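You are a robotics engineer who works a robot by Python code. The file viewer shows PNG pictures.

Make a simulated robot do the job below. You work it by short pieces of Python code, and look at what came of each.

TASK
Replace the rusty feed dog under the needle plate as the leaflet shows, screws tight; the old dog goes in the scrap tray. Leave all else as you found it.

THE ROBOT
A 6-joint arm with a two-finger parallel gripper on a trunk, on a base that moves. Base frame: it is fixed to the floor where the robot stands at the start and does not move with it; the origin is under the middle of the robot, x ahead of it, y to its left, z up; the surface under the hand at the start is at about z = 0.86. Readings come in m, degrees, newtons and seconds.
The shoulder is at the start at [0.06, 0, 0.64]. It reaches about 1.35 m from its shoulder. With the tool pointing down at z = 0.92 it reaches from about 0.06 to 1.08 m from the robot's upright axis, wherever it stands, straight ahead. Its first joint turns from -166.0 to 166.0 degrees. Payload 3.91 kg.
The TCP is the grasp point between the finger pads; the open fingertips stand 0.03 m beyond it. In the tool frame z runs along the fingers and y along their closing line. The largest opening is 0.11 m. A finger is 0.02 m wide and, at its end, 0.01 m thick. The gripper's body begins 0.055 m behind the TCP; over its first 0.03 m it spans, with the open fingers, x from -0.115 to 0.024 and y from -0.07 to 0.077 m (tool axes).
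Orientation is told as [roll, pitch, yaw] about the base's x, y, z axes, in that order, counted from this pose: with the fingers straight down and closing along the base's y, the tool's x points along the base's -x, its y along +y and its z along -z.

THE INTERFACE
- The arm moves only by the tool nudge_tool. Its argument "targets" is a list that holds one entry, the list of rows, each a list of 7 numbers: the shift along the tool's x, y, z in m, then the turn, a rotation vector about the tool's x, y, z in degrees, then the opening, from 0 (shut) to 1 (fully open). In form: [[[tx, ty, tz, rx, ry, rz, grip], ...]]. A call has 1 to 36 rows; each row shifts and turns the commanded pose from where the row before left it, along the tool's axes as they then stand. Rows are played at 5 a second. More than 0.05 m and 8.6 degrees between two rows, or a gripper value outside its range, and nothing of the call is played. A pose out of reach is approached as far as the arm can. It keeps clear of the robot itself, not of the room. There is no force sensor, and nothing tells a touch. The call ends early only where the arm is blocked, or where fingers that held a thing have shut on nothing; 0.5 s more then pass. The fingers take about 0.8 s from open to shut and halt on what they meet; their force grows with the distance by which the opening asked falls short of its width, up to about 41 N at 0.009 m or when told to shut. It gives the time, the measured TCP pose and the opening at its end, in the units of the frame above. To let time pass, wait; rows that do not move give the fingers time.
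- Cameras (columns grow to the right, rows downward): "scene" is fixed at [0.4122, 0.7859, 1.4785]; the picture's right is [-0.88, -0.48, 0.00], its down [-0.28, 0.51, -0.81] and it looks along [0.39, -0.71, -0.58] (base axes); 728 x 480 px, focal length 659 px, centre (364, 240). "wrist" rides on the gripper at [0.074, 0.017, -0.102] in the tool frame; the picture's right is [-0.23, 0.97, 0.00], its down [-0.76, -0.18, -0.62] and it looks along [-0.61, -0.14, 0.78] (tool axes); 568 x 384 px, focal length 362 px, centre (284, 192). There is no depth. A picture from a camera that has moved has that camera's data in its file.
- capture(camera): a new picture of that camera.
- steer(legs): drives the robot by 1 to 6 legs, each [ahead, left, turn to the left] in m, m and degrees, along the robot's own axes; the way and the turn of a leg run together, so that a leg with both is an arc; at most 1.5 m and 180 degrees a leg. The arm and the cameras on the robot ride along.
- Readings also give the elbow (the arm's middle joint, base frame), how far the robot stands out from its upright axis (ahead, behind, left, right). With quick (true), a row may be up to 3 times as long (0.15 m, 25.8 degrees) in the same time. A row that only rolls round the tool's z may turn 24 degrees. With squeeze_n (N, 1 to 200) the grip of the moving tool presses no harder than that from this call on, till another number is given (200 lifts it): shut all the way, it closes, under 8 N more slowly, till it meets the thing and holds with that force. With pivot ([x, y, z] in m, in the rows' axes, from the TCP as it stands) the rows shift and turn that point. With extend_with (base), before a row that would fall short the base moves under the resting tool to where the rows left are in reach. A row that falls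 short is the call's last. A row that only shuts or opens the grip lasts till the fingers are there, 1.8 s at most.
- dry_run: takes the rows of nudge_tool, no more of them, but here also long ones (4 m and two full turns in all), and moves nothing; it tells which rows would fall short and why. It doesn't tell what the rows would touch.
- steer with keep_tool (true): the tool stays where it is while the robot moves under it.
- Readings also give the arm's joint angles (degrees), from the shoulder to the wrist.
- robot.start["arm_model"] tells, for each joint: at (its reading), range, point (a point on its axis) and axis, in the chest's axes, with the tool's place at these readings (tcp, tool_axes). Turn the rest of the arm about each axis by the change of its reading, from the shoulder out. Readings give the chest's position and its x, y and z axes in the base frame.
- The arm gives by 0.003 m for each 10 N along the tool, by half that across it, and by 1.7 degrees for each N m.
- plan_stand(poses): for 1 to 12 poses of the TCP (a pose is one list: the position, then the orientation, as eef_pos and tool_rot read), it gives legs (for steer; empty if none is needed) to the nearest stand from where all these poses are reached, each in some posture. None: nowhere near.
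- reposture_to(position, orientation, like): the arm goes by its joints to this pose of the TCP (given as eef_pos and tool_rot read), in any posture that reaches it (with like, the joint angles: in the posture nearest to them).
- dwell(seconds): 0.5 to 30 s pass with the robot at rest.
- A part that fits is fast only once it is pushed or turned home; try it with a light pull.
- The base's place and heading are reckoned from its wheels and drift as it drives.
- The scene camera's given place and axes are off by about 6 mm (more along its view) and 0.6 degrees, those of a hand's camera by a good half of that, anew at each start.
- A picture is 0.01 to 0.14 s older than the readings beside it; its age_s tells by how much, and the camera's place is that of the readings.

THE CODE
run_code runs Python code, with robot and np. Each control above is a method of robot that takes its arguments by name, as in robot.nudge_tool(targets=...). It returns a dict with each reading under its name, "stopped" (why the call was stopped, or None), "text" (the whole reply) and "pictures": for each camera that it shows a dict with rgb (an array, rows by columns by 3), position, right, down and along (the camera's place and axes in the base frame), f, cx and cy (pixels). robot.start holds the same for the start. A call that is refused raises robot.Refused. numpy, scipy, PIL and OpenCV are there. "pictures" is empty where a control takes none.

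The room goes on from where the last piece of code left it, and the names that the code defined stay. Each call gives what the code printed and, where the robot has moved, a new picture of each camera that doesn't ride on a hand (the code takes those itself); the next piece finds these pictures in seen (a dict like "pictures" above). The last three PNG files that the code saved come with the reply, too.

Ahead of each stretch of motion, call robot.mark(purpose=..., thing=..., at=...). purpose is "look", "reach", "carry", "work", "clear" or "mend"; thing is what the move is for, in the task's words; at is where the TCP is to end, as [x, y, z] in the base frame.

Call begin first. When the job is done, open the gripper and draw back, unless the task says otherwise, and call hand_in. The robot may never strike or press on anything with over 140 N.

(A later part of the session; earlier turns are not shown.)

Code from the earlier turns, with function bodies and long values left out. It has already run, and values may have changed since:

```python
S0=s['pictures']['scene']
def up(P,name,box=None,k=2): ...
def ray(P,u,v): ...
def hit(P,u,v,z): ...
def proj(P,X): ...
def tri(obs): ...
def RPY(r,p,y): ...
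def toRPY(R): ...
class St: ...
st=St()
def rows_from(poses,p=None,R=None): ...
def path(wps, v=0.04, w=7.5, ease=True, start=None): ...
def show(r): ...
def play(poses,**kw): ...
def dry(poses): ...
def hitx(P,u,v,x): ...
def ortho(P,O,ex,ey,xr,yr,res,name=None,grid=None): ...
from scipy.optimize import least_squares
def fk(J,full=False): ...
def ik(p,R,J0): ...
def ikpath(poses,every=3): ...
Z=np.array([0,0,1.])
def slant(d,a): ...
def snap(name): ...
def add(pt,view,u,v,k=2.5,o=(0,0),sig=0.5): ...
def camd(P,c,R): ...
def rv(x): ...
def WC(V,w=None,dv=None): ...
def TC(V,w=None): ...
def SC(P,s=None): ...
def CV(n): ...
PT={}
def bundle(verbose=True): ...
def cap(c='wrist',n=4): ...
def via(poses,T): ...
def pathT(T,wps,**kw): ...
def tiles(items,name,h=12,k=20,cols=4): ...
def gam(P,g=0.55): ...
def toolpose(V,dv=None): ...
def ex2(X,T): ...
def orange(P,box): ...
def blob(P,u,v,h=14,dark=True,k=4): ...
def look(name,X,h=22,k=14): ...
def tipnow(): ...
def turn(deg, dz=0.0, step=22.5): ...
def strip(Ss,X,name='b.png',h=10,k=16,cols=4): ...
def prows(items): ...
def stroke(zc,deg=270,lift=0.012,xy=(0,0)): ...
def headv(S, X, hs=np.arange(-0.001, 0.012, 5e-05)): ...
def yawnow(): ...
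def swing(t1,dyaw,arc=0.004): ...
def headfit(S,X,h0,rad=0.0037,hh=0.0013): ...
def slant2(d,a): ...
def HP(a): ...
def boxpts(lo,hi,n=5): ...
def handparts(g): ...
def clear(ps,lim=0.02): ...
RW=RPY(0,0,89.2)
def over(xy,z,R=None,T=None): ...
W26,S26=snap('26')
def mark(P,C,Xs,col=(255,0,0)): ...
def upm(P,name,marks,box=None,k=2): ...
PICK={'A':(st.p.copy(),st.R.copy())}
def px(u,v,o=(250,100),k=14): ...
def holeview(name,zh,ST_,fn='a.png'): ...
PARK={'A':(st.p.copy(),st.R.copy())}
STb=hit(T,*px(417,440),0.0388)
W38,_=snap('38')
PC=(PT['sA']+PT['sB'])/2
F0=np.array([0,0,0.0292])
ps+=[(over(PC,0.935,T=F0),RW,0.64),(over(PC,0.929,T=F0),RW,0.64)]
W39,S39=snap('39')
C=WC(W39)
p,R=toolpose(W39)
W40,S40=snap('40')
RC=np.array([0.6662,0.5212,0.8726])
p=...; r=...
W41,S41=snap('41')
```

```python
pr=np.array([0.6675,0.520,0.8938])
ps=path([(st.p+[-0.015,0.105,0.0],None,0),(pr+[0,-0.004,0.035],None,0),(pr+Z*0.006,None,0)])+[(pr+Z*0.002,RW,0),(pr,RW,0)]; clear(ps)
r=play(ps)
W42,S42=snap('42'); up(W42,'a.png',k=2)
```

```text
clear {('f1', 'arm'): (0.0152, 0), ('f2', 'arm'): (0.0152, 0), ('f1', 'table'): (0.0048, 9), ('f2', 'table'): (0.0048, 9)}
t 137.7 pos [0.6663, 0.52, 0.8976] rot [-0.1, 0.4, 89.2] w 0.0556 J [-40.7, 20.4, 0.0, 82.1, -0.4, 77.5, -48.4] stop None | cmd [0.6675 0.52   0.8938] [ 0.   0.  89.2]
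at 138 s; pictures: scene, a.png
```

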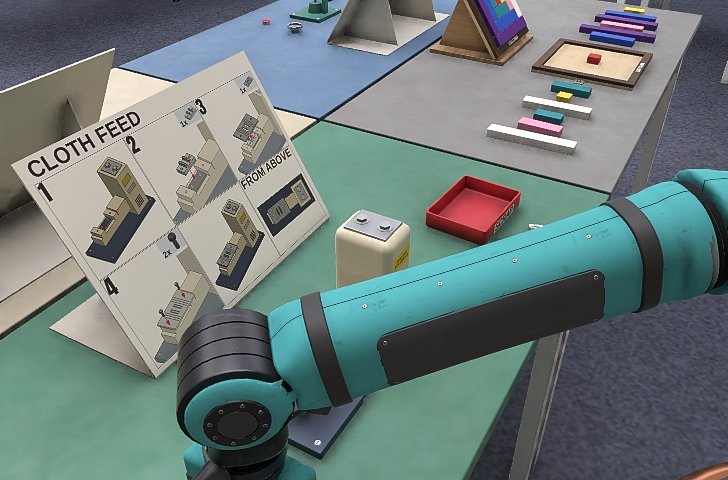

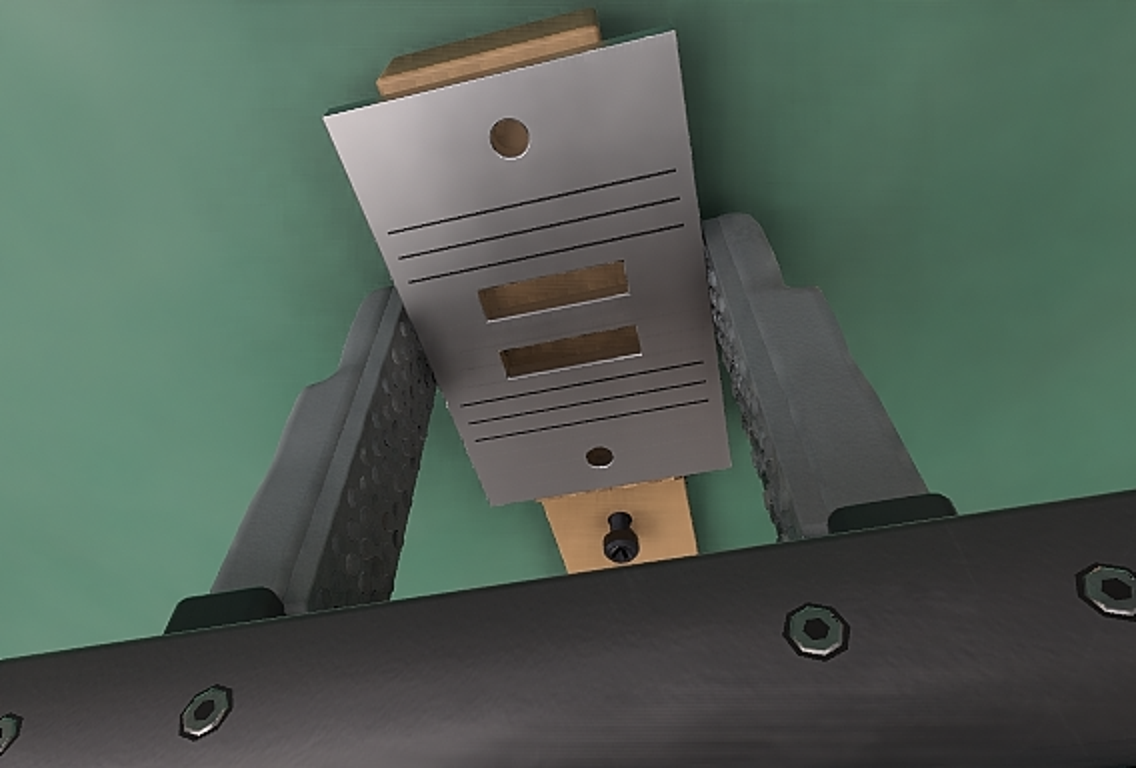

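```python
PARK['P']=(st.p.copy(),st.R.copy())
robot.mark(purpose='clear',thing='needle plate',at=(st.p+Z*0.02).round(4).tolist())
r=play([(st.p,st.R,0.64)])
W43,_=snap('43')
robot.mark(purpose='reach',thing='rusty feed dog',at=over(PC,0.925,T=F0).round(4).tolist())
ps=path([(st.p+Z*0.02,None,0.64),(over([0.70,0.43],0.958,T=F0),RW,0.5),(over(PC+[0,0.012,0],0.962,T=F0),RW,0.4),(over(PC,0.948,T=F0),RW,0.4)]); clear(ps)
r=play(ps)
W44,S44=snap('44'); W44['rgb']=cap(n=10)['rgb']; up(W44,'a.png',k=2.5); up(gam(W44,0.7),'b.png',(200,20,370,220),6); up(W43,'c.png',k=1.5)
```

```text
t 138.3 pos [0.6664, 0.5203, 0.896] rot [0.2, 0.0, 89.3] w 0.0709 J [-40.6, 20.4, 0.0, 82.1, 0.0, 77.4, -48.7] stop None | cmd [0.6675 0.52   0.8938] [ 0.   0.  89.2]
clear {('f1', 'arm'): (0.0082, 7), ('f2', 'arm'): (0.0082, 7)}
t 140.3 pos [0.7239, 0.327, 0.978] rot [0.2, 0.1, 89.4] w 0.0438 J [-26.2, 13.8, 0.0, 82.9, -0.1, 83.3, -63.3] stop None | cmd [0.7245 0.3249 0.9747] [ 0.   0.  89.2]
at 140 s; pictures: scene, a.png, b.png, c.png
```

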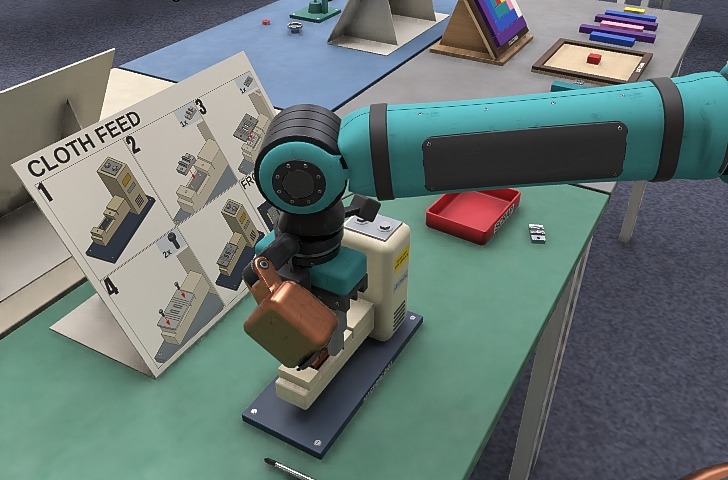

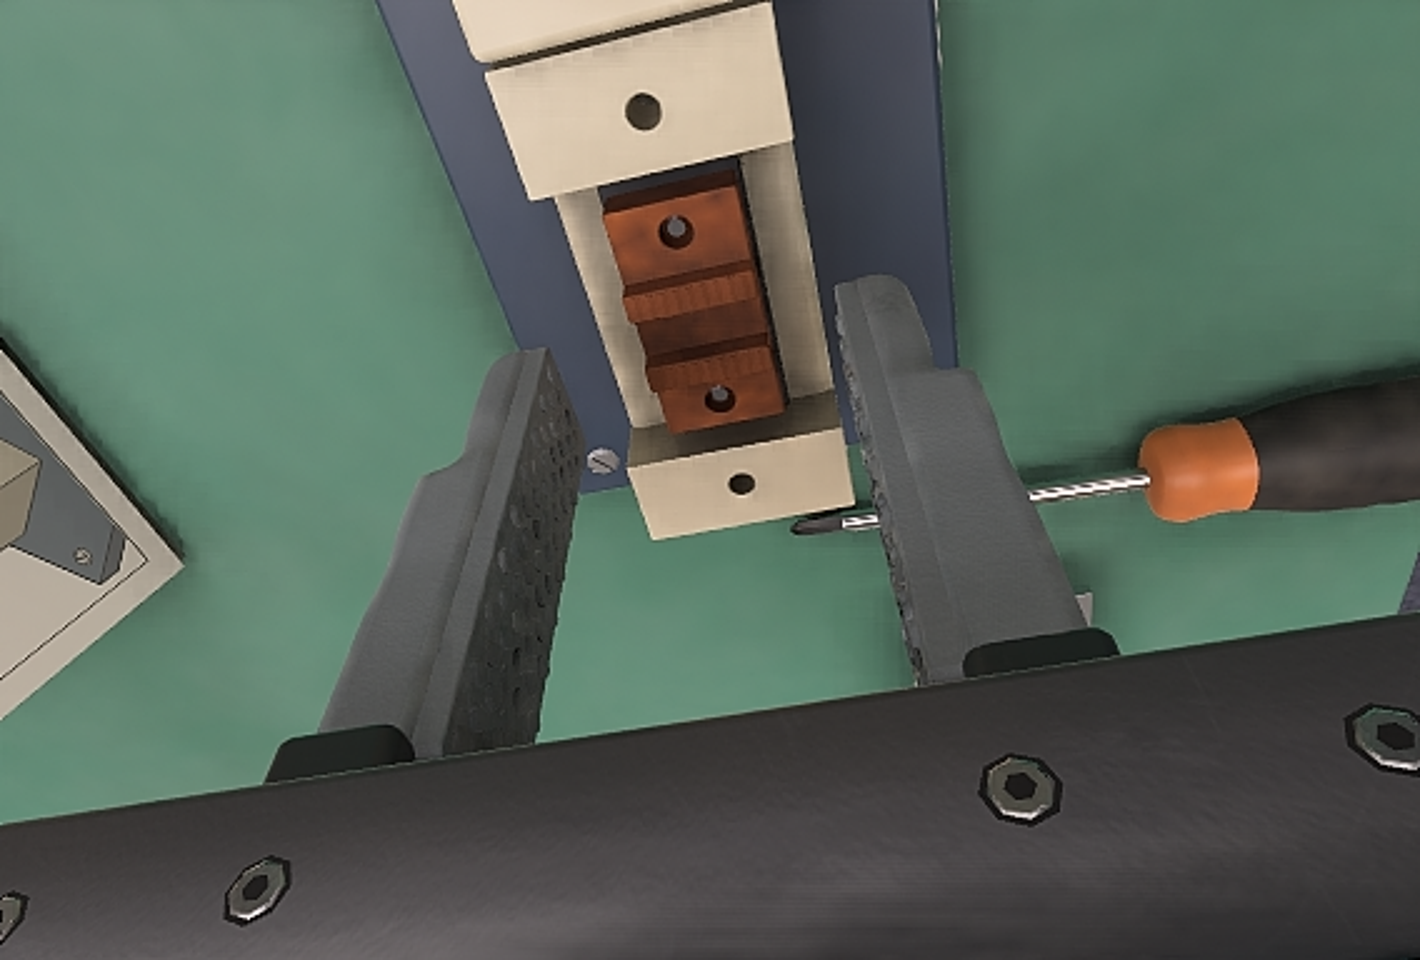

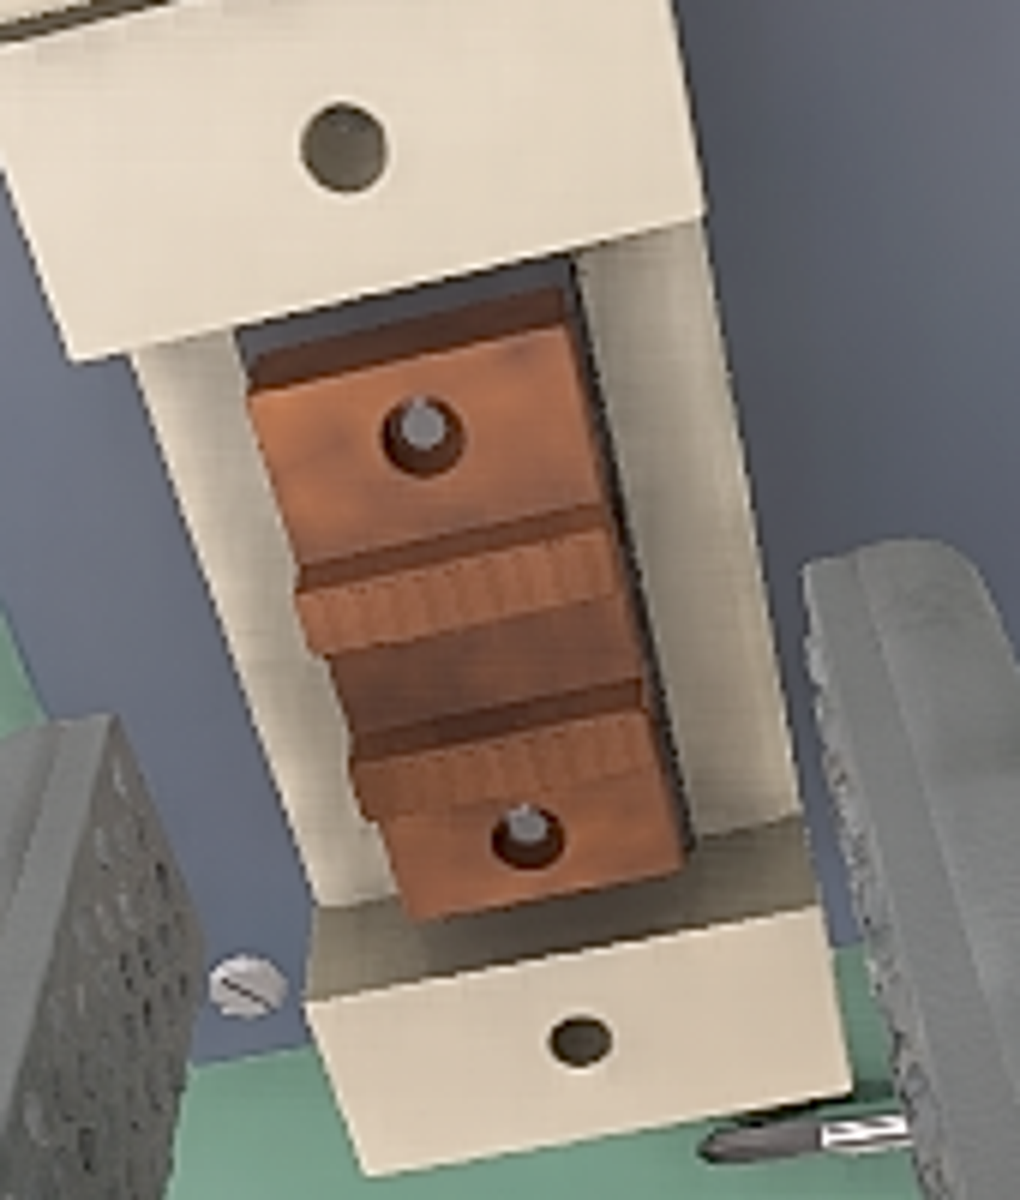

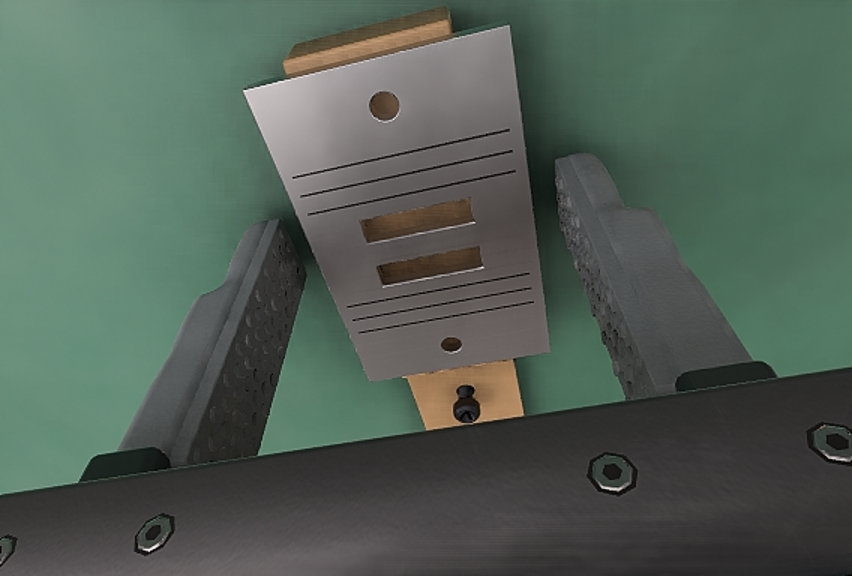

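```python
RM=rv([0,0,np.radians(-0.8)]); O=np.r_[PC[:2],0]
def Mw(x,y,z): return O+RM@np.array([x,y,z])
def q44(u,v): return np.array([200+u/6,20+v/6])
C=WC(W44)
def model(x):
    dx,dy,dz,bw,by,zf,dw,dl,zd,hy,ti,to,zt,zb0,ddx,ddy,zp,py=x
    zb=0.9345
    L=[((0,-0.036,zb),(344,148)),((0,0.036,zb),(580,1041)),((bw,-by,zb),(72,362)),((-bw,-by,zb),(703,215)),((bw,by,zb),(305,1003)),((-bw,by,zb),(820,904)),((bw,by,zf),(315,910)),((-bw,by,zf),(802,812)),
       ((ddx+dw,ddy-dl,zd),(249,396)),((ddx-dw,ddy-dl,zd),(563,322)),((ddx+dw,ddy+dl,zd),(413,921)),((ddx-dw,ddy+dl,zd),(684,868)),((ddx,ddy-hy,zd),(423,436)),((ddx,ddy+hy,zd),(528,836)),
       ((ddx+dw,ddy-to,zt),(295,597)),((ddx-dw,ddy-to,zt),(605,528)),((ddx+dw,ddy-ti,zt),(313,659)),((ddx+dw,ddy+ti,zt),(350,768)),((ddx-dw,ddy+ti,zt),(643,705)),((ddx+dw,ddy+to,zt),(367,824)),
       ((ddx+dw,ddy-dl,zb0),(256,358)),((ddx-dw,ddy-dl,zb0),(562,286)),((0,-py,zp),(424,428)),((0,py,zp),(528,827))]
    return np.concatenate([proj(C,Mw(*a)+[dx,dy,dz])-q44(*b) for a,b in L]+[[dz/0.002]])
sol=least_squares(model,[0,0,0,0.02,0.027,0.92,0.011,0.021,0.932,0.016,0.004,0.009,0.937,0.926,0,0,0.931,0.016],x_scale=0.001)
print(dict(zip('dx,dy,dz,bw,by,zf,dw,dl,zd,hy,ti,to,zt,zb0,ddx,ddy,zp,py'.split(','),(sol.x*1000).round(2).tolist())),np.abs(sol.fun).max())
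p,R=toolpose(W44); print(RM.T@(p+R@F0-O-sol.x[:3]))
_=ortho(gam(C,0.7),Mw(0,0,sol.x[12])+sol.x[:3],-RM[:,0],RM[:,1],(-0.016,0.016),(-0.014,0.014),0.00003,'a.png')
```

```text
{'dx': -0.65, 'dy': 1.74, 'dz': -0.25, 'bw': 20.81, 'by': 27.01, 'zf': 921.46, 'dw': 102.16, 'dl': 207.8, 'zd': -248.42, 'hy': 155.94, 'ti': 42.54, 'to': 89.38, 'zt': -202.16, 'zb0': -312.14, 'ddx': 147.28, 'ddy': 620.36, 'zp': 931.95, 'py': 16.44} 0.48732194235481074
[-0.0003  0.0013  0.9483]
at 140 s; pictures: a.png
```

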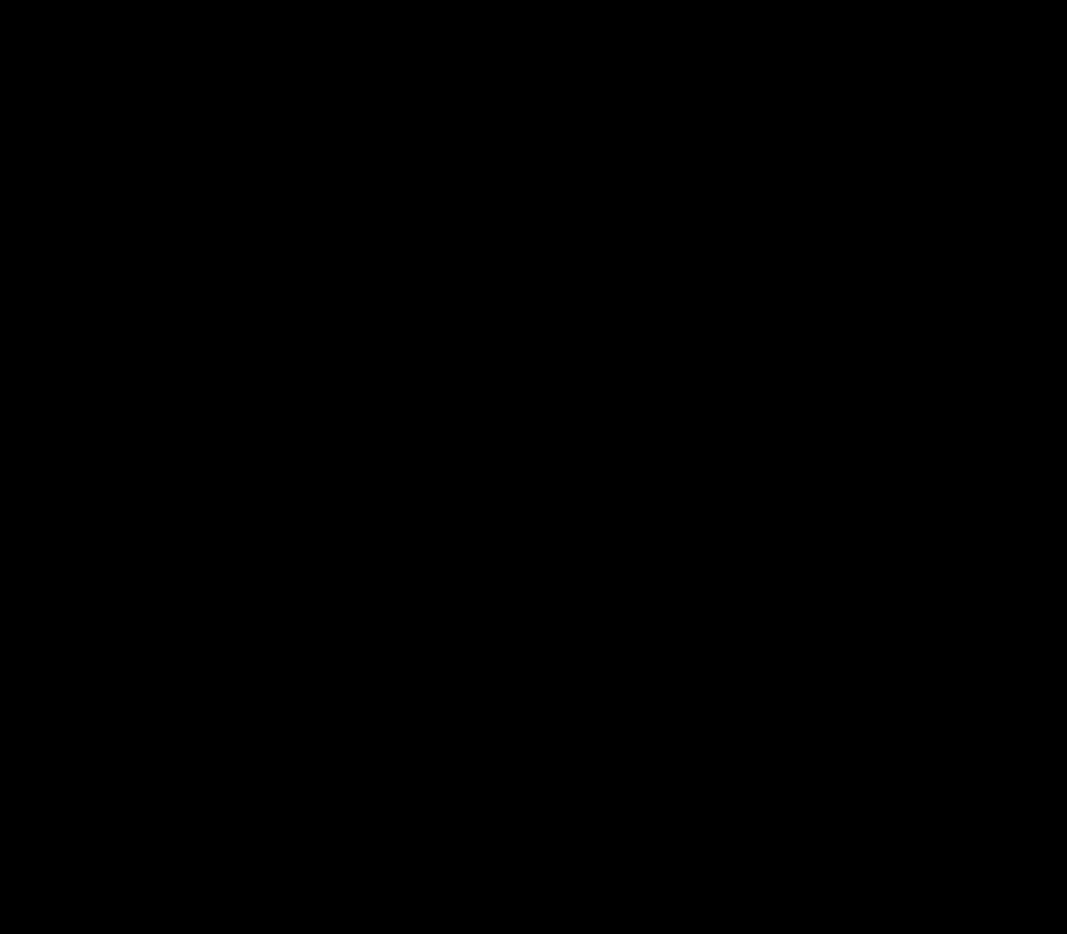

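```python
sol=least_squares(lambda x:np.r_[model(x),x[14:16]/0.0002],[0,0,0,0.02,0.027,0.92,0.011,0.021,0.932,0.016,0.004,0.009,0.937,0.926,0,0,0.931,0.016],x_scale=0.001)
DG=dict(zip('dx,dy,dz,bw,by,zf,dw,dl,zd,hy,ti,to,zt,zb0,ddx,ddy,zp,py'.split(','),sol.x)); print({k:round(float(v)*1000,2) for k,v in DG.items()},np.abs(sol.fun).max())
_=ortho(gam(C,0.7),Mw(0,0,sol.x[12])+sol.x[:3],-RM[:,0],RM[:,1],(-0.016,0.016),(-0.014,0.014),0.00003,'a.png')
_=ortho(gam(WC(W26),0.8),Mw(0,0,sol.x[12]),-RM[:,0],RM[:,1],(-0.016,0.016),(-0.014,0.014),0.00003,'b.png')
```

```text
{'dx': -0.68, 'dy': 1.74, 'dz': -0.24, 'bw': 20.81, 'by': 27.01, 'zf': 921.46, 'dw': 10.76, 'dl': 21.9, 'zd': 933.34, 'hy': 16.43, 'ti': 4.48, 'to': 9.42, 'zt': 938.21, 'zb0': 926.61, 'ddx': -0.06, 'ddy': 0.01, 'zp': 931.95, 'py': 16.44} 0.5091879256254401
at 140 s; pictures: a.png, b.png
```

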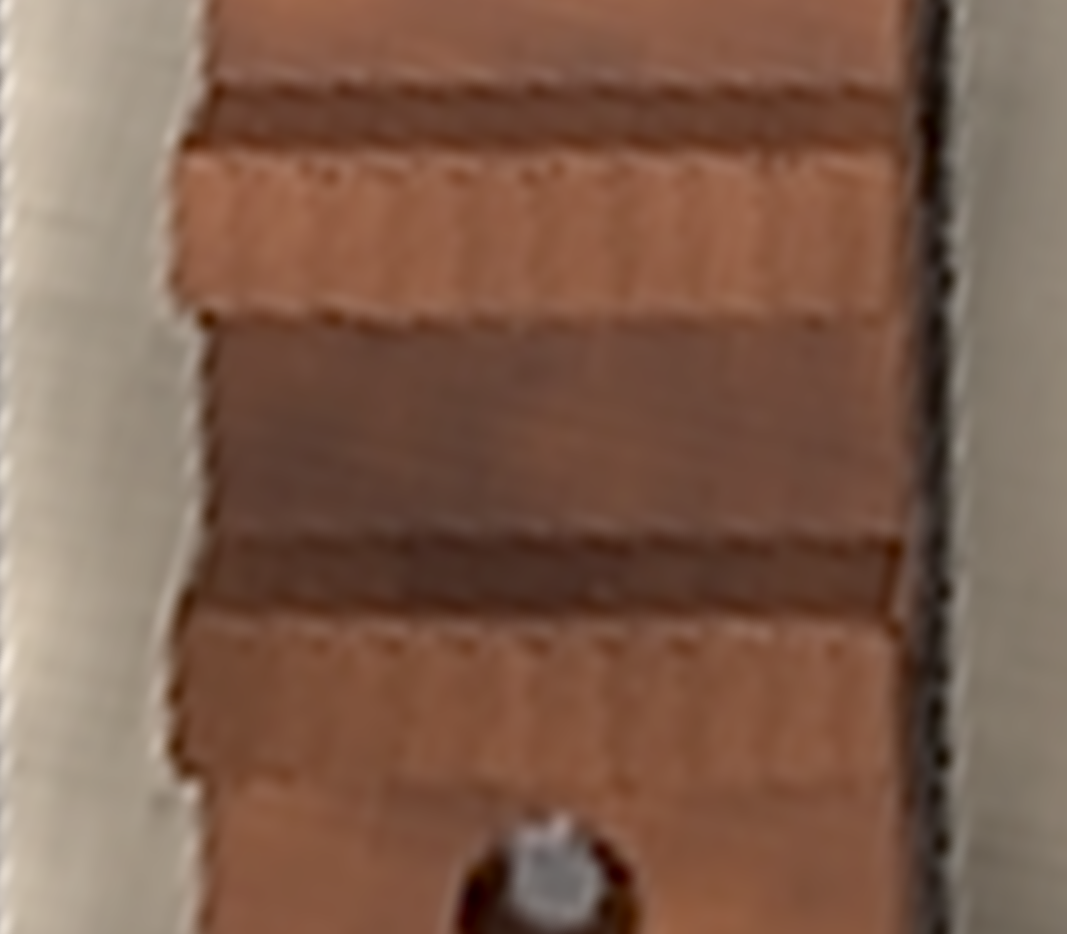

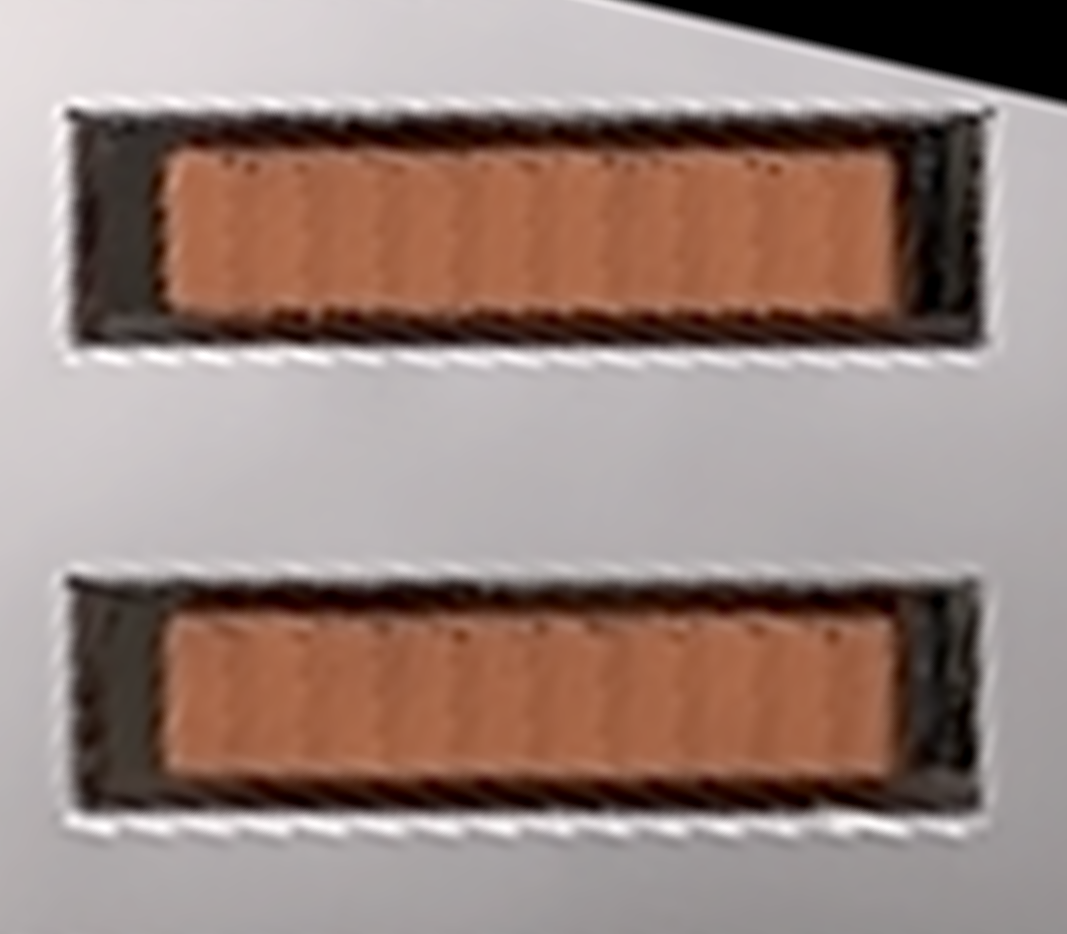

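```python
p=st.p+[0.0003,-0.0012,0]
r=play([(p-Z*0.008,st.R,0.36),(p-Z*0.016,st.R,0.32),(p-Z*0.0207,st.R,0.3),(p-Z*0.0207,st.R,0)],squeeze_n=25)
W45,S45=snap('45'); W45['rgb']=cap(n=10)['rgb']; PICK['D']=(st.p.copy(),st.R.copy())
if 0.020<r['grip_width']<0.0228:
    robot.mark(purpose='carry',thing='rusty feed dog',at=[0.69,-0.12,0.895])
    p=st.p.copy(); r=play([(p+Z*z,st.R,0) for z in (0.003,0.008,0.016,0.028)])
W46,S46=snap('46'); W46['rgb']=cap(n=10)['rgb']; up(gam(W45,0.7),'a.png',(180,20,380,240),5); up(gam(W46,0.7),'b.png',(180,20,380,240),5)
Cs=SC(S0)
for a,b in [((969,463),(248,200)),((853,422),(335,399))]: print(tri([(Cs,a[0]/2,a[1]/2),(CV('0'),b[0]/2,b[1]/2)]))
for a in [(969,464),(851,422),(945,352),(1043,381)]: print(hit(Cs,a[0]/2,a[1]/2,0.884))
```

```text
t 142.1 pos [0.7234, 0.3231, 0.9572] rot [0.0, 0.2, 89.0] w 0.0215 J [-26.1, 13.8, 0.0, 85.1, -0.2, 81.0, -62.9] stop None | cmd [0.7248 0.3237 0.954 ] [ 0.   0.  89.2]
t 143.3 pos [0.7233, 0.3241, 0.9841] rot [0.0, 0.2, 89.0] w 0.0215 J [-26.1, 13.6, 0.0, 82.5, -0.2, 83.8, -62.9] stop None | cmd [0.7248 0.3237 0.982 ] [ 0.   0.  89.2]
(array([ 0.6557, -0.0615,  0.8895]), [array([0.6, 0.3]), array([0.6, 1.3])])
(array([ 0.7616, -0.072 ,  0.8894]), [array([-0.1, -0.1]), array([-0. , -0.2])])
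[ 0.6587 -0.0684  0.884 ]
[ 0.7661 -0.0788  0.884 ]
[ 0.7405 -0.227   0.884 ]
[ 0.6473 -0.2212  0.884 ]
at 143 s; pictures: scene, a.png, b.png
```

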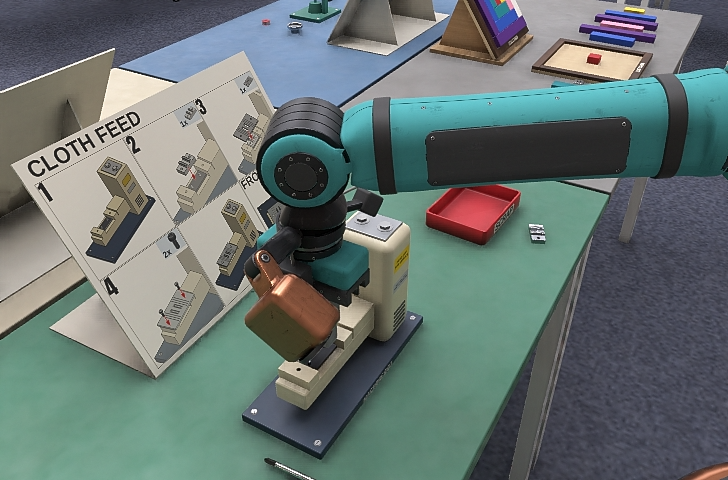

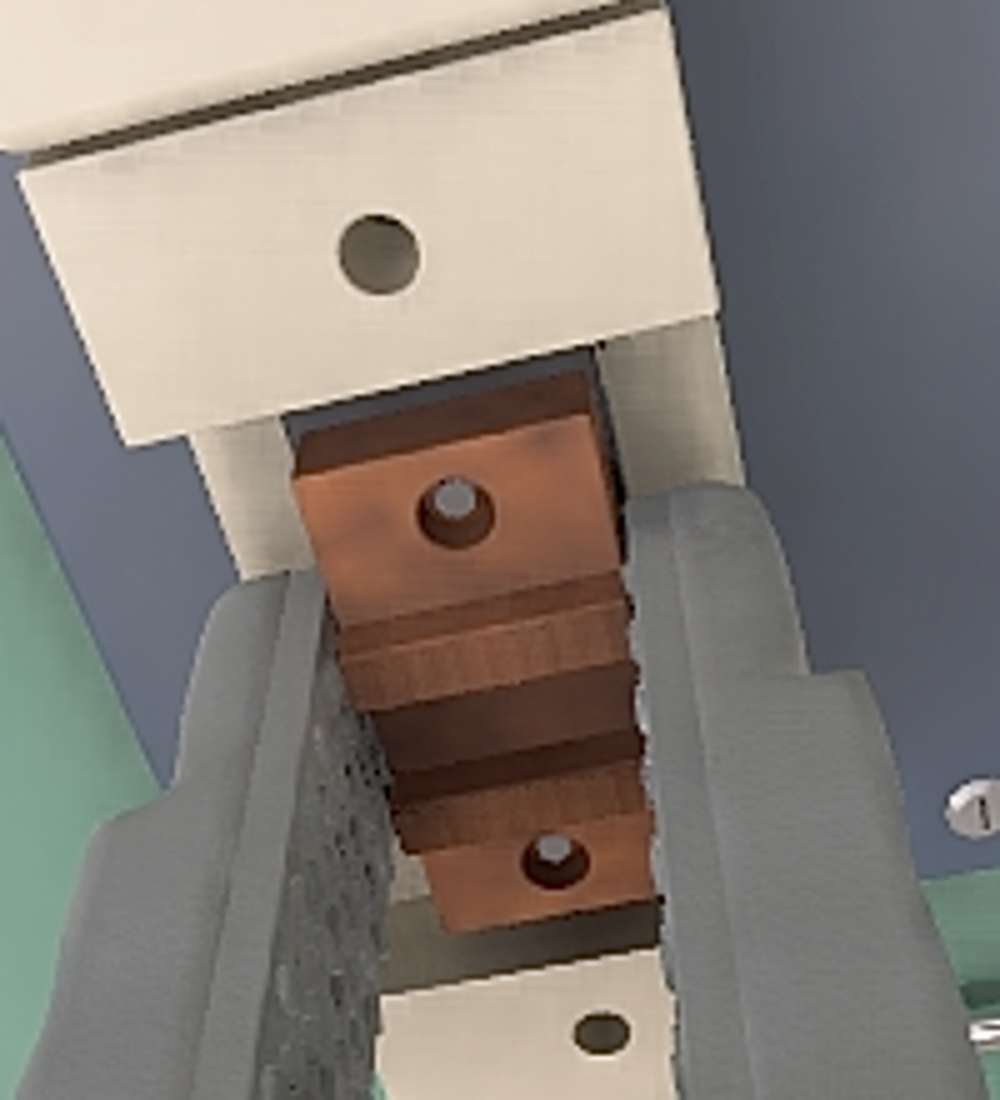

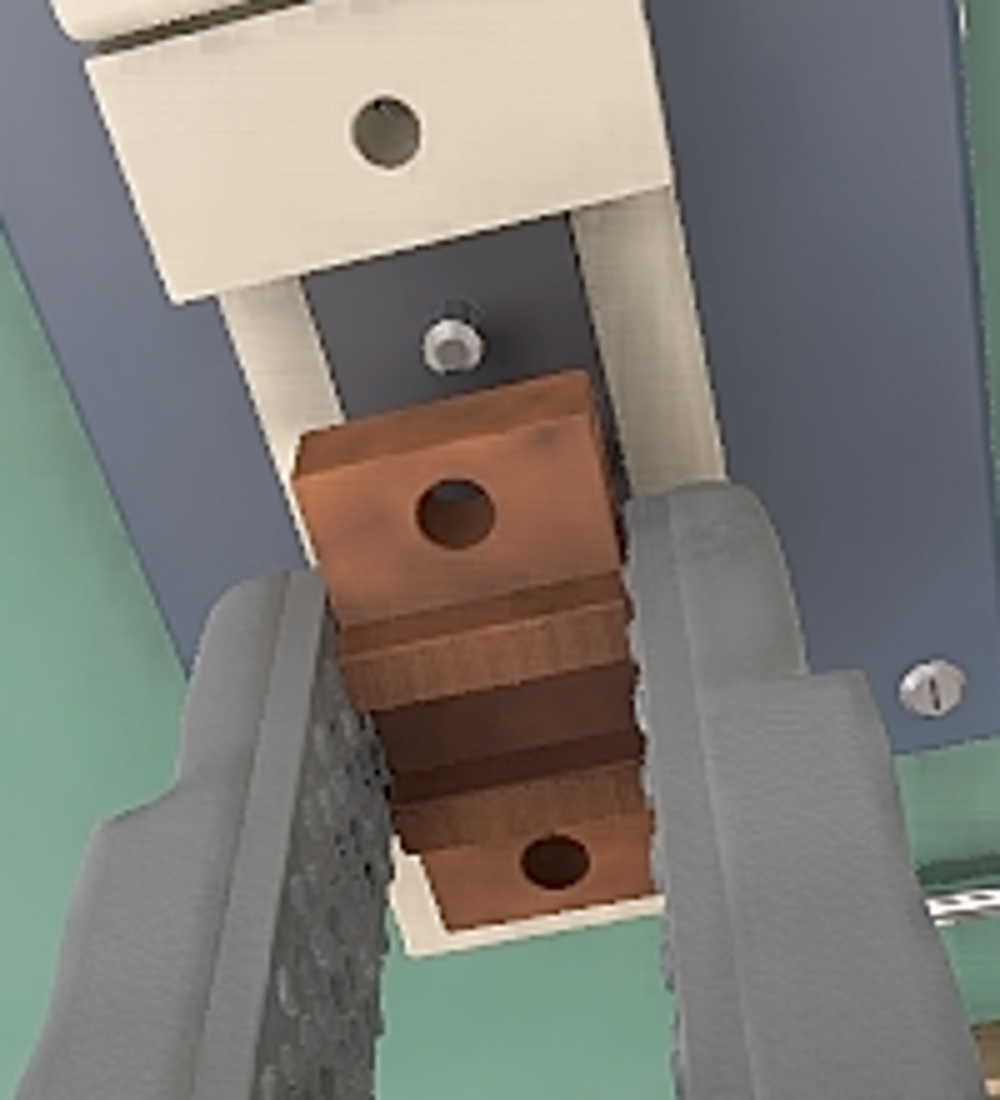

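```python
cs=[hit(Cs,500+u/14,200+v/14,0.867) for u,v in [(403,337),(603,348),(642,566),(448,560)]]; print(cs); ND=np.mean(cs,0); ax=(cs[2]+cs[3]-cs[0]-cs[1])/2; print(ND,np.degrees(np.arctan2(ax[1],ax[0])),np.linalg.norm(ax))
TR=np.mean([hit(Cs,a[0]/2,a[1]/2,0.889) for a in [(969,464),(851,422),(945,352),(1043,381)]],0); print(TR)
Rt=RPY(0,0,100)
pt=np.array([TR[0]-0.003,TR[1],0.8635+0.0305-0.0025])
ps=path([((0.64,0.315,1.0),None,0),((0.595,0.26,1.005),None,0),((0.595,0.08,1.0),RPY(0,0,95),0),((0.64,-0.04,0.985),Rt,0),(pt+[-0.005,0.008,0.05],Rt,0),(pt+Z*0.008,Rt,0)])+[(pt+Z*0.002,Rt,0),(pt,Rt,0)]; clear(ps); dry(ps)
```

```text
[array([ 0.6096, -0.1508,  0.867 ]), array([ 0.5882, -0.1601,  0.867 ]), array([ 0.5714, -0.1183,  0.867 ]), array([ 0.5911, -0.1086,  0.867 ])]
[ 0.5901 -0.1345  0.867 ] 112.79546871143847 0.045554753395040344
[ 0.7007 -0.141   0.889 ]
clear {('f1', 'arm'): (0.0195, 0), ('f2', 'arm'): (0.0195, 0), ('f1', 'tray'): (0.0, 16), ('f2', 'tray'): (0.0, 16), ('f1', 'table'): (0.0025, 18), ('f2', 'table'): (0.0025, 18)}
every row is in reach
at 143 s; pictures: scene
```

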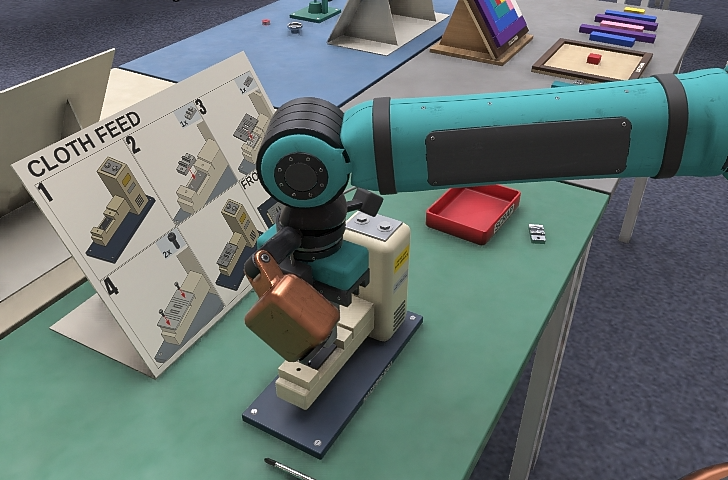

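```python
robot.mark(purpose='carry',thing='rusty feed dog',at=pt.round(4).tolist())
r=play(ps)
W47,S47=snap('47'); up(W47,'a.png',k=2); print(toolpose(W47)[0])
```

```text
t 148.2 pos [0.6964, -0.1419, 0.8964] rot [0.0, 0.3, 99.9] w 0.0215 J [12.5, 6.4, 0.0, 101.1, -0.3, 72.2, -112.4] stop None | cmd [ 0.6977 -0.141   0.8915] [  0.   0. 100.]
[ 0.6953 -0.141   0.8955]
at 148 s; pictures: scene, a.png
```

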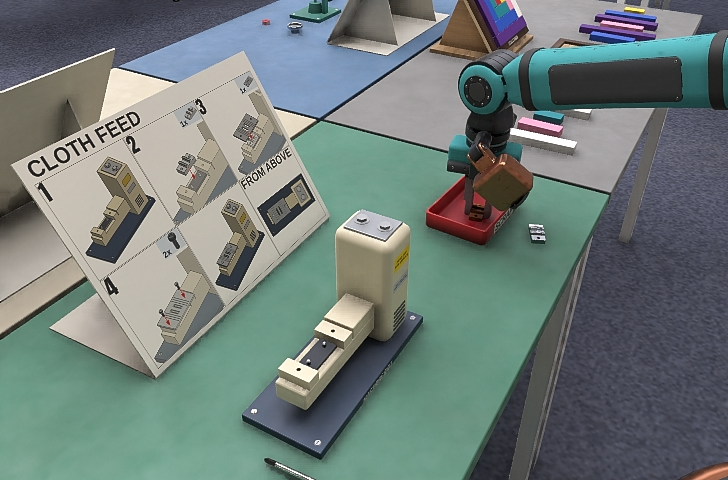

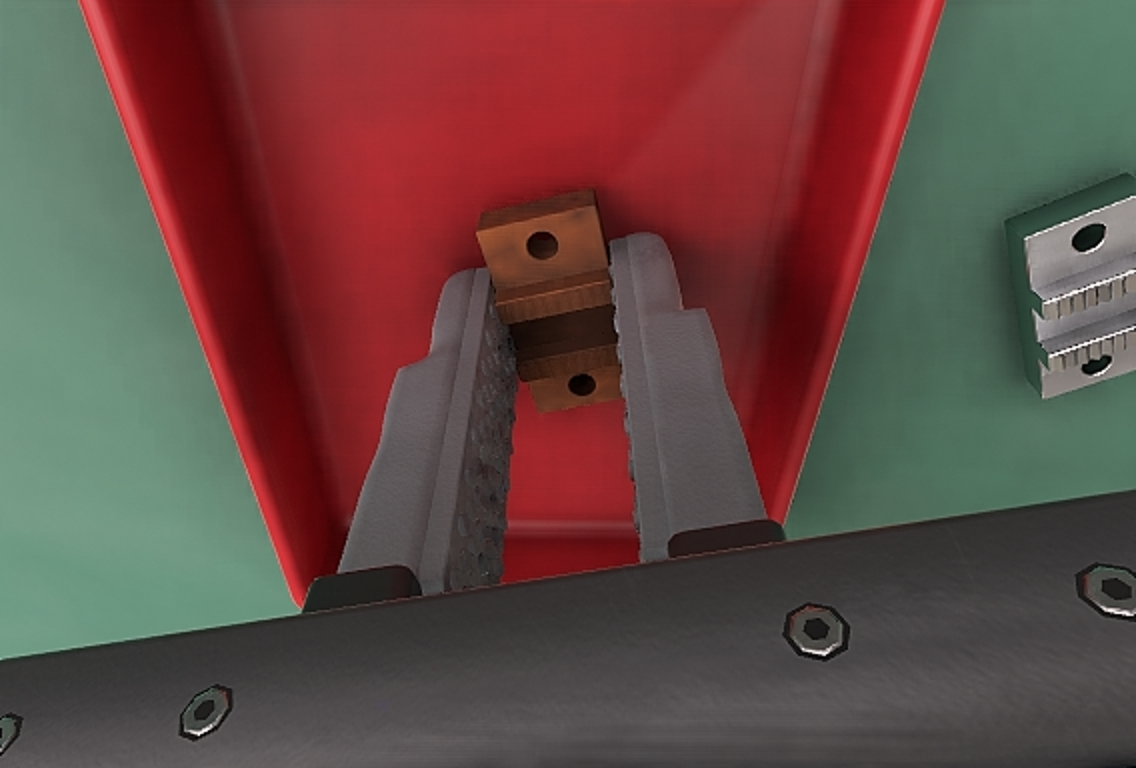

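```python
W47['rgb']=cap(n=10)['rgb']; C=WC(W47); a=hit(C,1088/2,237/2,0.8668); b=hit(C,1096/2,364/2,0.8668); print(a,b,(a+b)/2,np.degrees(np.arctan2(*(b-a)[[1,0]])))
robot.mark(purpose='clear',thing='rusty feed dog',at=(st.p+Z*0.04).round(4).tolist())
r=play([(st.p,st.R,0.36)])
W48,_=snap('48')
Rd=RPY(0,0,112.8); bias=np.array([-0.0012,-0.0002,0.0028])
robot.mark(purpose='reach',thing='new feed dog',at=over(ND,0.861,Rd,F0).round(4).tolist())
ps=path([(st.p+Z*0.045,None,0.36),(over(ND+[0.02,0,0],0.91,Rd,F0),Rd,0.4),(over(ND,0.882,Rd,F0),Rd,0.4)],v=0.03); clear(ps)
r=play(ps)
W49,S49=snap('49'); W49['rgb']=cap(n=10)['rgb']; up(W49,'a.png',k=2); up(W49,'b.png',(220,50,350,200),8); up(W47,'c.png',(490,80,568,210),9)
```

```text
[ 0.5956 -0.1491  0.8668] [ 0.5823 -0.1185  0.8668] [ 0.5889 -0.1338  0.8668] 113.53113848337836
t 148.9 pos [0.6959, -0.142, 0.8962] rot [0.0, 0.3, 99.9] w 0.0397 J [12.5, 6.4, 0.0, 101.1, -0.3, 72.2, -112.5] stop None | cmd [ 0.6977 -0.141   0.8915] [  0.   0. 100.]
clear {('f1', 'table'): (0.0163, 0), ('f1', 'tray'): (0.0, 0), ('f2', 'table'): (0.0163, 0), ('f2', 'tray'): (0.0, 0)}
t 150.8 pos [0.5889, -0.1337, 0.9119] rot [-0.1, 0.2, 112.5] w 0.0424 J [14.2, -4.0, 0.0, 110.9, -0.1, 72.6, -126.7] stop None | cmd [ 0.5913 -0.1343  0.9084] [  0.    0.  112.8]
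at 151 s; pictures: scene, a.png, b.png, c.png
```

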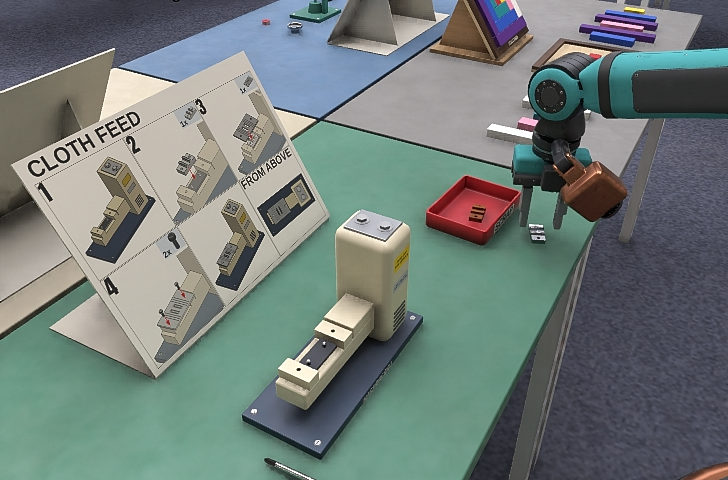

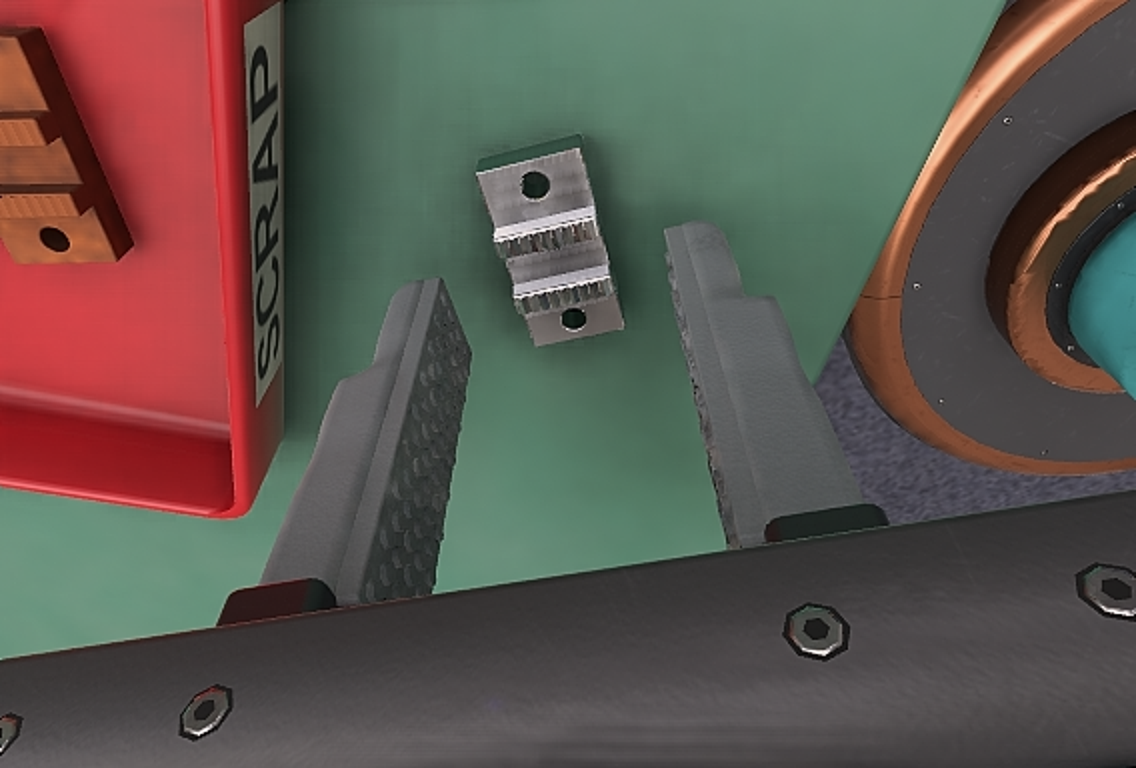

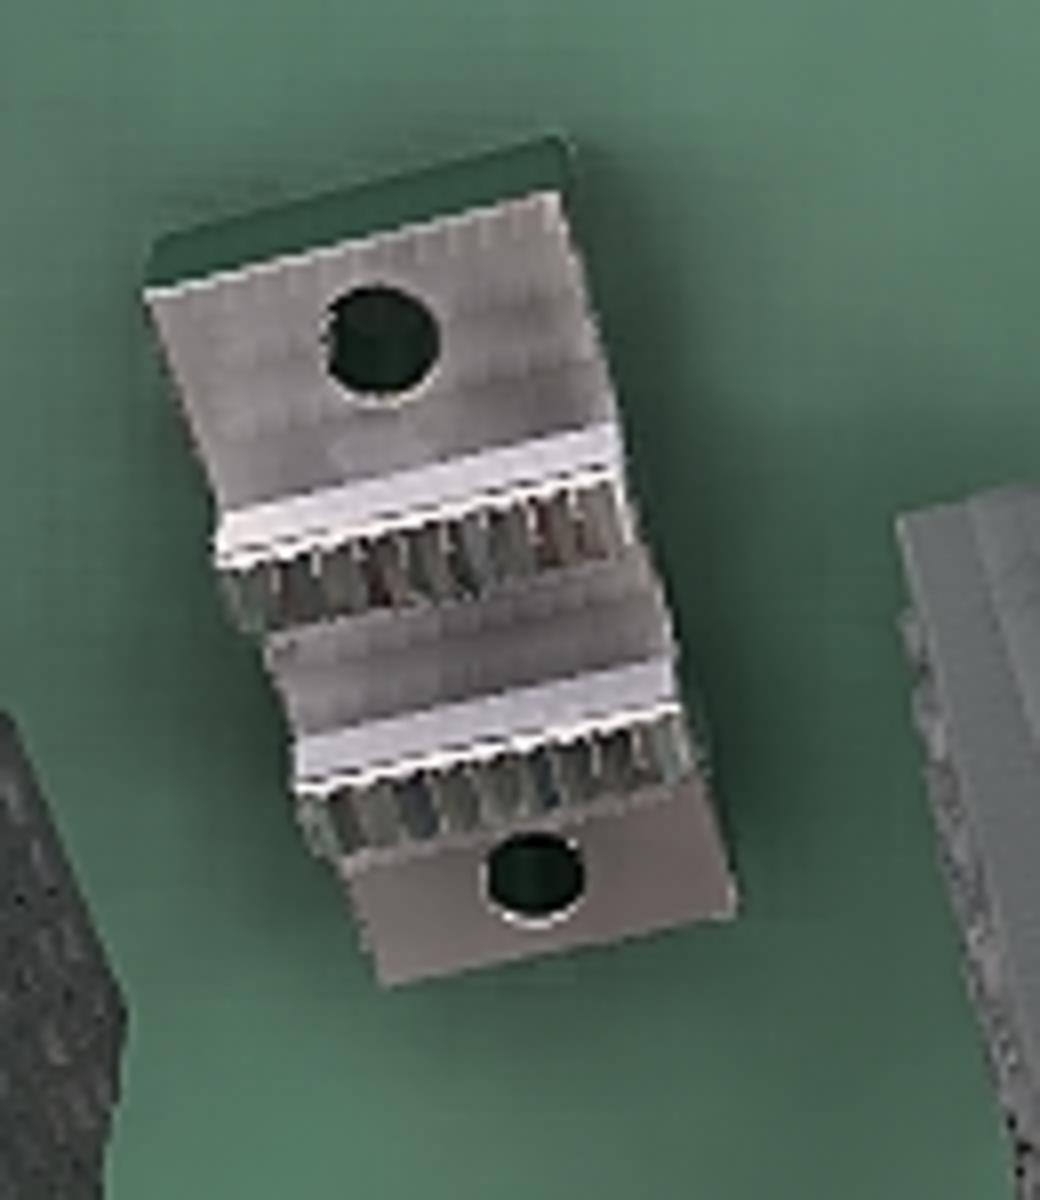

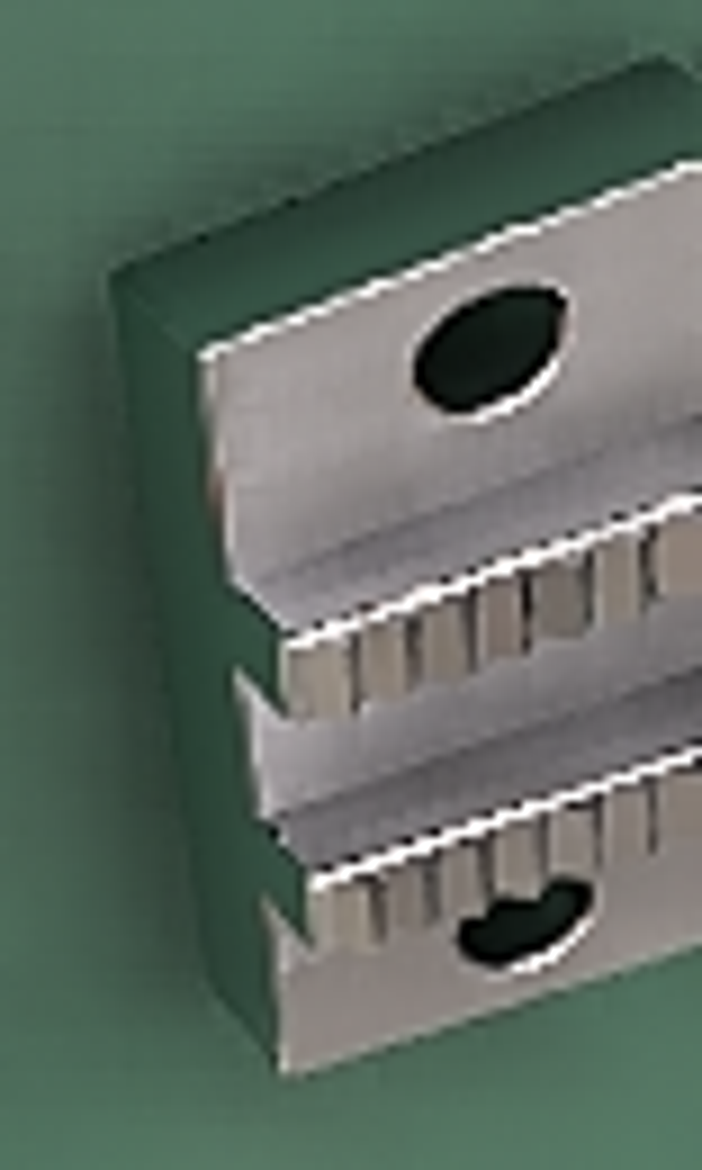

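```python
def fitdog(C,L,z):
    def f(x):
        R=rv([0,0,x[2]]); return np.concatenate([proj(C,np.r_[x[:2],z+x[3]]+R@np.r_[a,0])-b for a,b in L]+[[x[3]/0.001]])
    s=least_squares(f,[*hit(C,*np.mean([b for a,b in L],0),z)[:2],0.3,0],x_scale=0.001); return s.x,np.abs(s.fun).max()
dw,dl,hy=DG['dw'],DG['dl'],DG['hy']
q=lambda u,v:np.array([220+u/8,50+v/8])
C=WC(W49); x,e=fitdog(C,[((dw,-dl),q(143,292)),((-dw,-dl),q(556,191)),((dw,dl),q(385,988)),((-dw,dl),q(739,912)),((0,-hy),q(383,341)),((0,hy),q(535,874))],0.8668)
p,R=toolpose(W49); f=p+R@F0; print(x,np.degrees(x[2])+90,e,f,toRPY(R))
up(gam(W49,0.8),'a.png',(0,10,70,140),10)
rel=np.r_[x[:2],0.860+x[3]]-f; print(rel)
```

```text
[ 0.59   -0.1351  0.4099 -0.0002] 113.48326166241196 0.6113086638644631 [ 0.5883 -0.1341  0.8816] [ -0.1448   0.275  112.4468]
[ 0.0017 -0.001  -0.0218]
at 151 s; pictures: a.png
```

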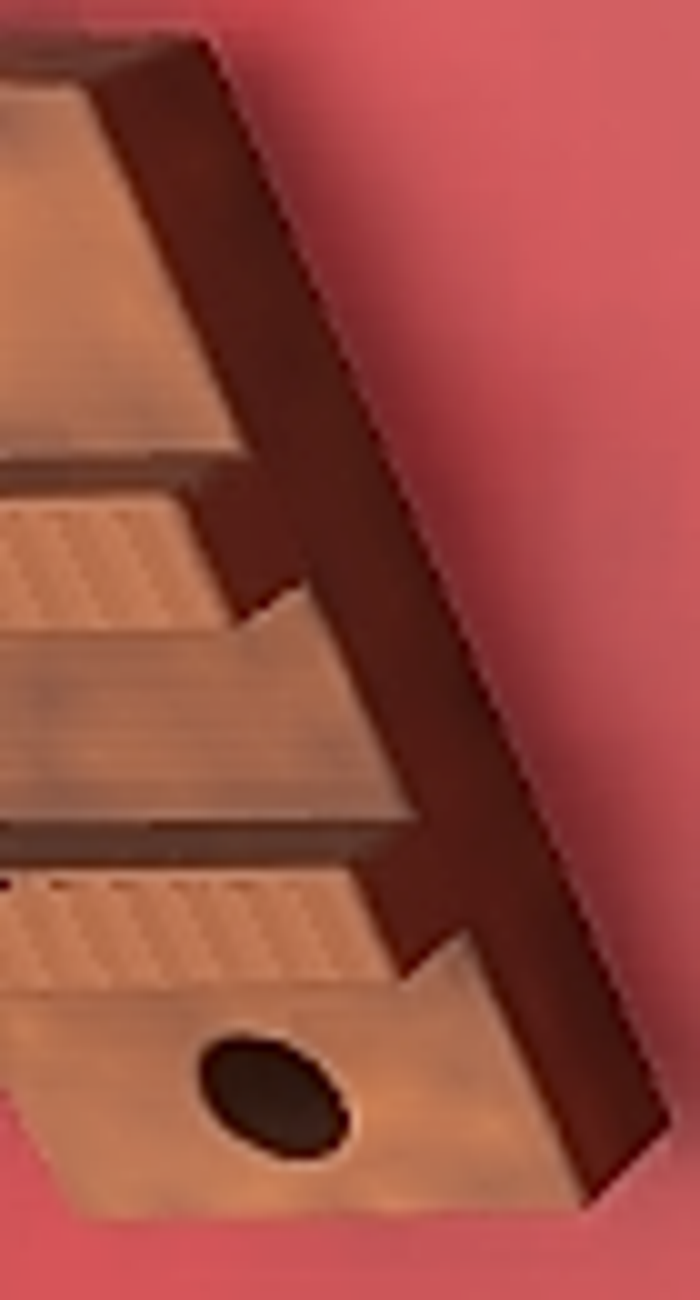

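```python
p=st.p+[0.0016,-0.001,0]; Rd=RPY(0,0,113.7)
r=play([(p-Z*0.008,Rd,0.36),(p-Z*0.016,Rd,0.32),(p-Z*0.0202,Rd,0.3),(p-Z*0.0202,Rd,0)],squeeze_n=25)
if 0.020<r['grip_width']<0.0228:
    robot.mark(purpose='carry',thing='new feed dog',at=PICK['D'][0].round(4).tolist())
W50,S50=snap('50'); up(gam(W50,0.8),'a.png',(180,20,380,240),5)
print(blob(W50,271,122.5,h=12),blob(W50,291,192.5,h=10),blob(W46,271,122.5,h=12),blob(W46,291,192.5,h=10))
```

```text
t 152.6 pos [0.5917, -0.1368, 0.8917] rot [0.0, 0.2, 113.5] w 0.0216 J [14.3, -3.2, 0.0, 112.3, 0.0, 70.7, -127.7] stop None | cmd [ 0.5929 -0.1353  0.8882] [  0.    0.  113.7]
(array([271.2917, 120.0915]), 181.09375) (array([290.9769, 189.3735]), 113.4375) (array([271.0741, 122.874 ]), 174.8125) (array([290.9615, 192.3707]), 115.15625)
at 153 s; pictures: scene, a.png
```

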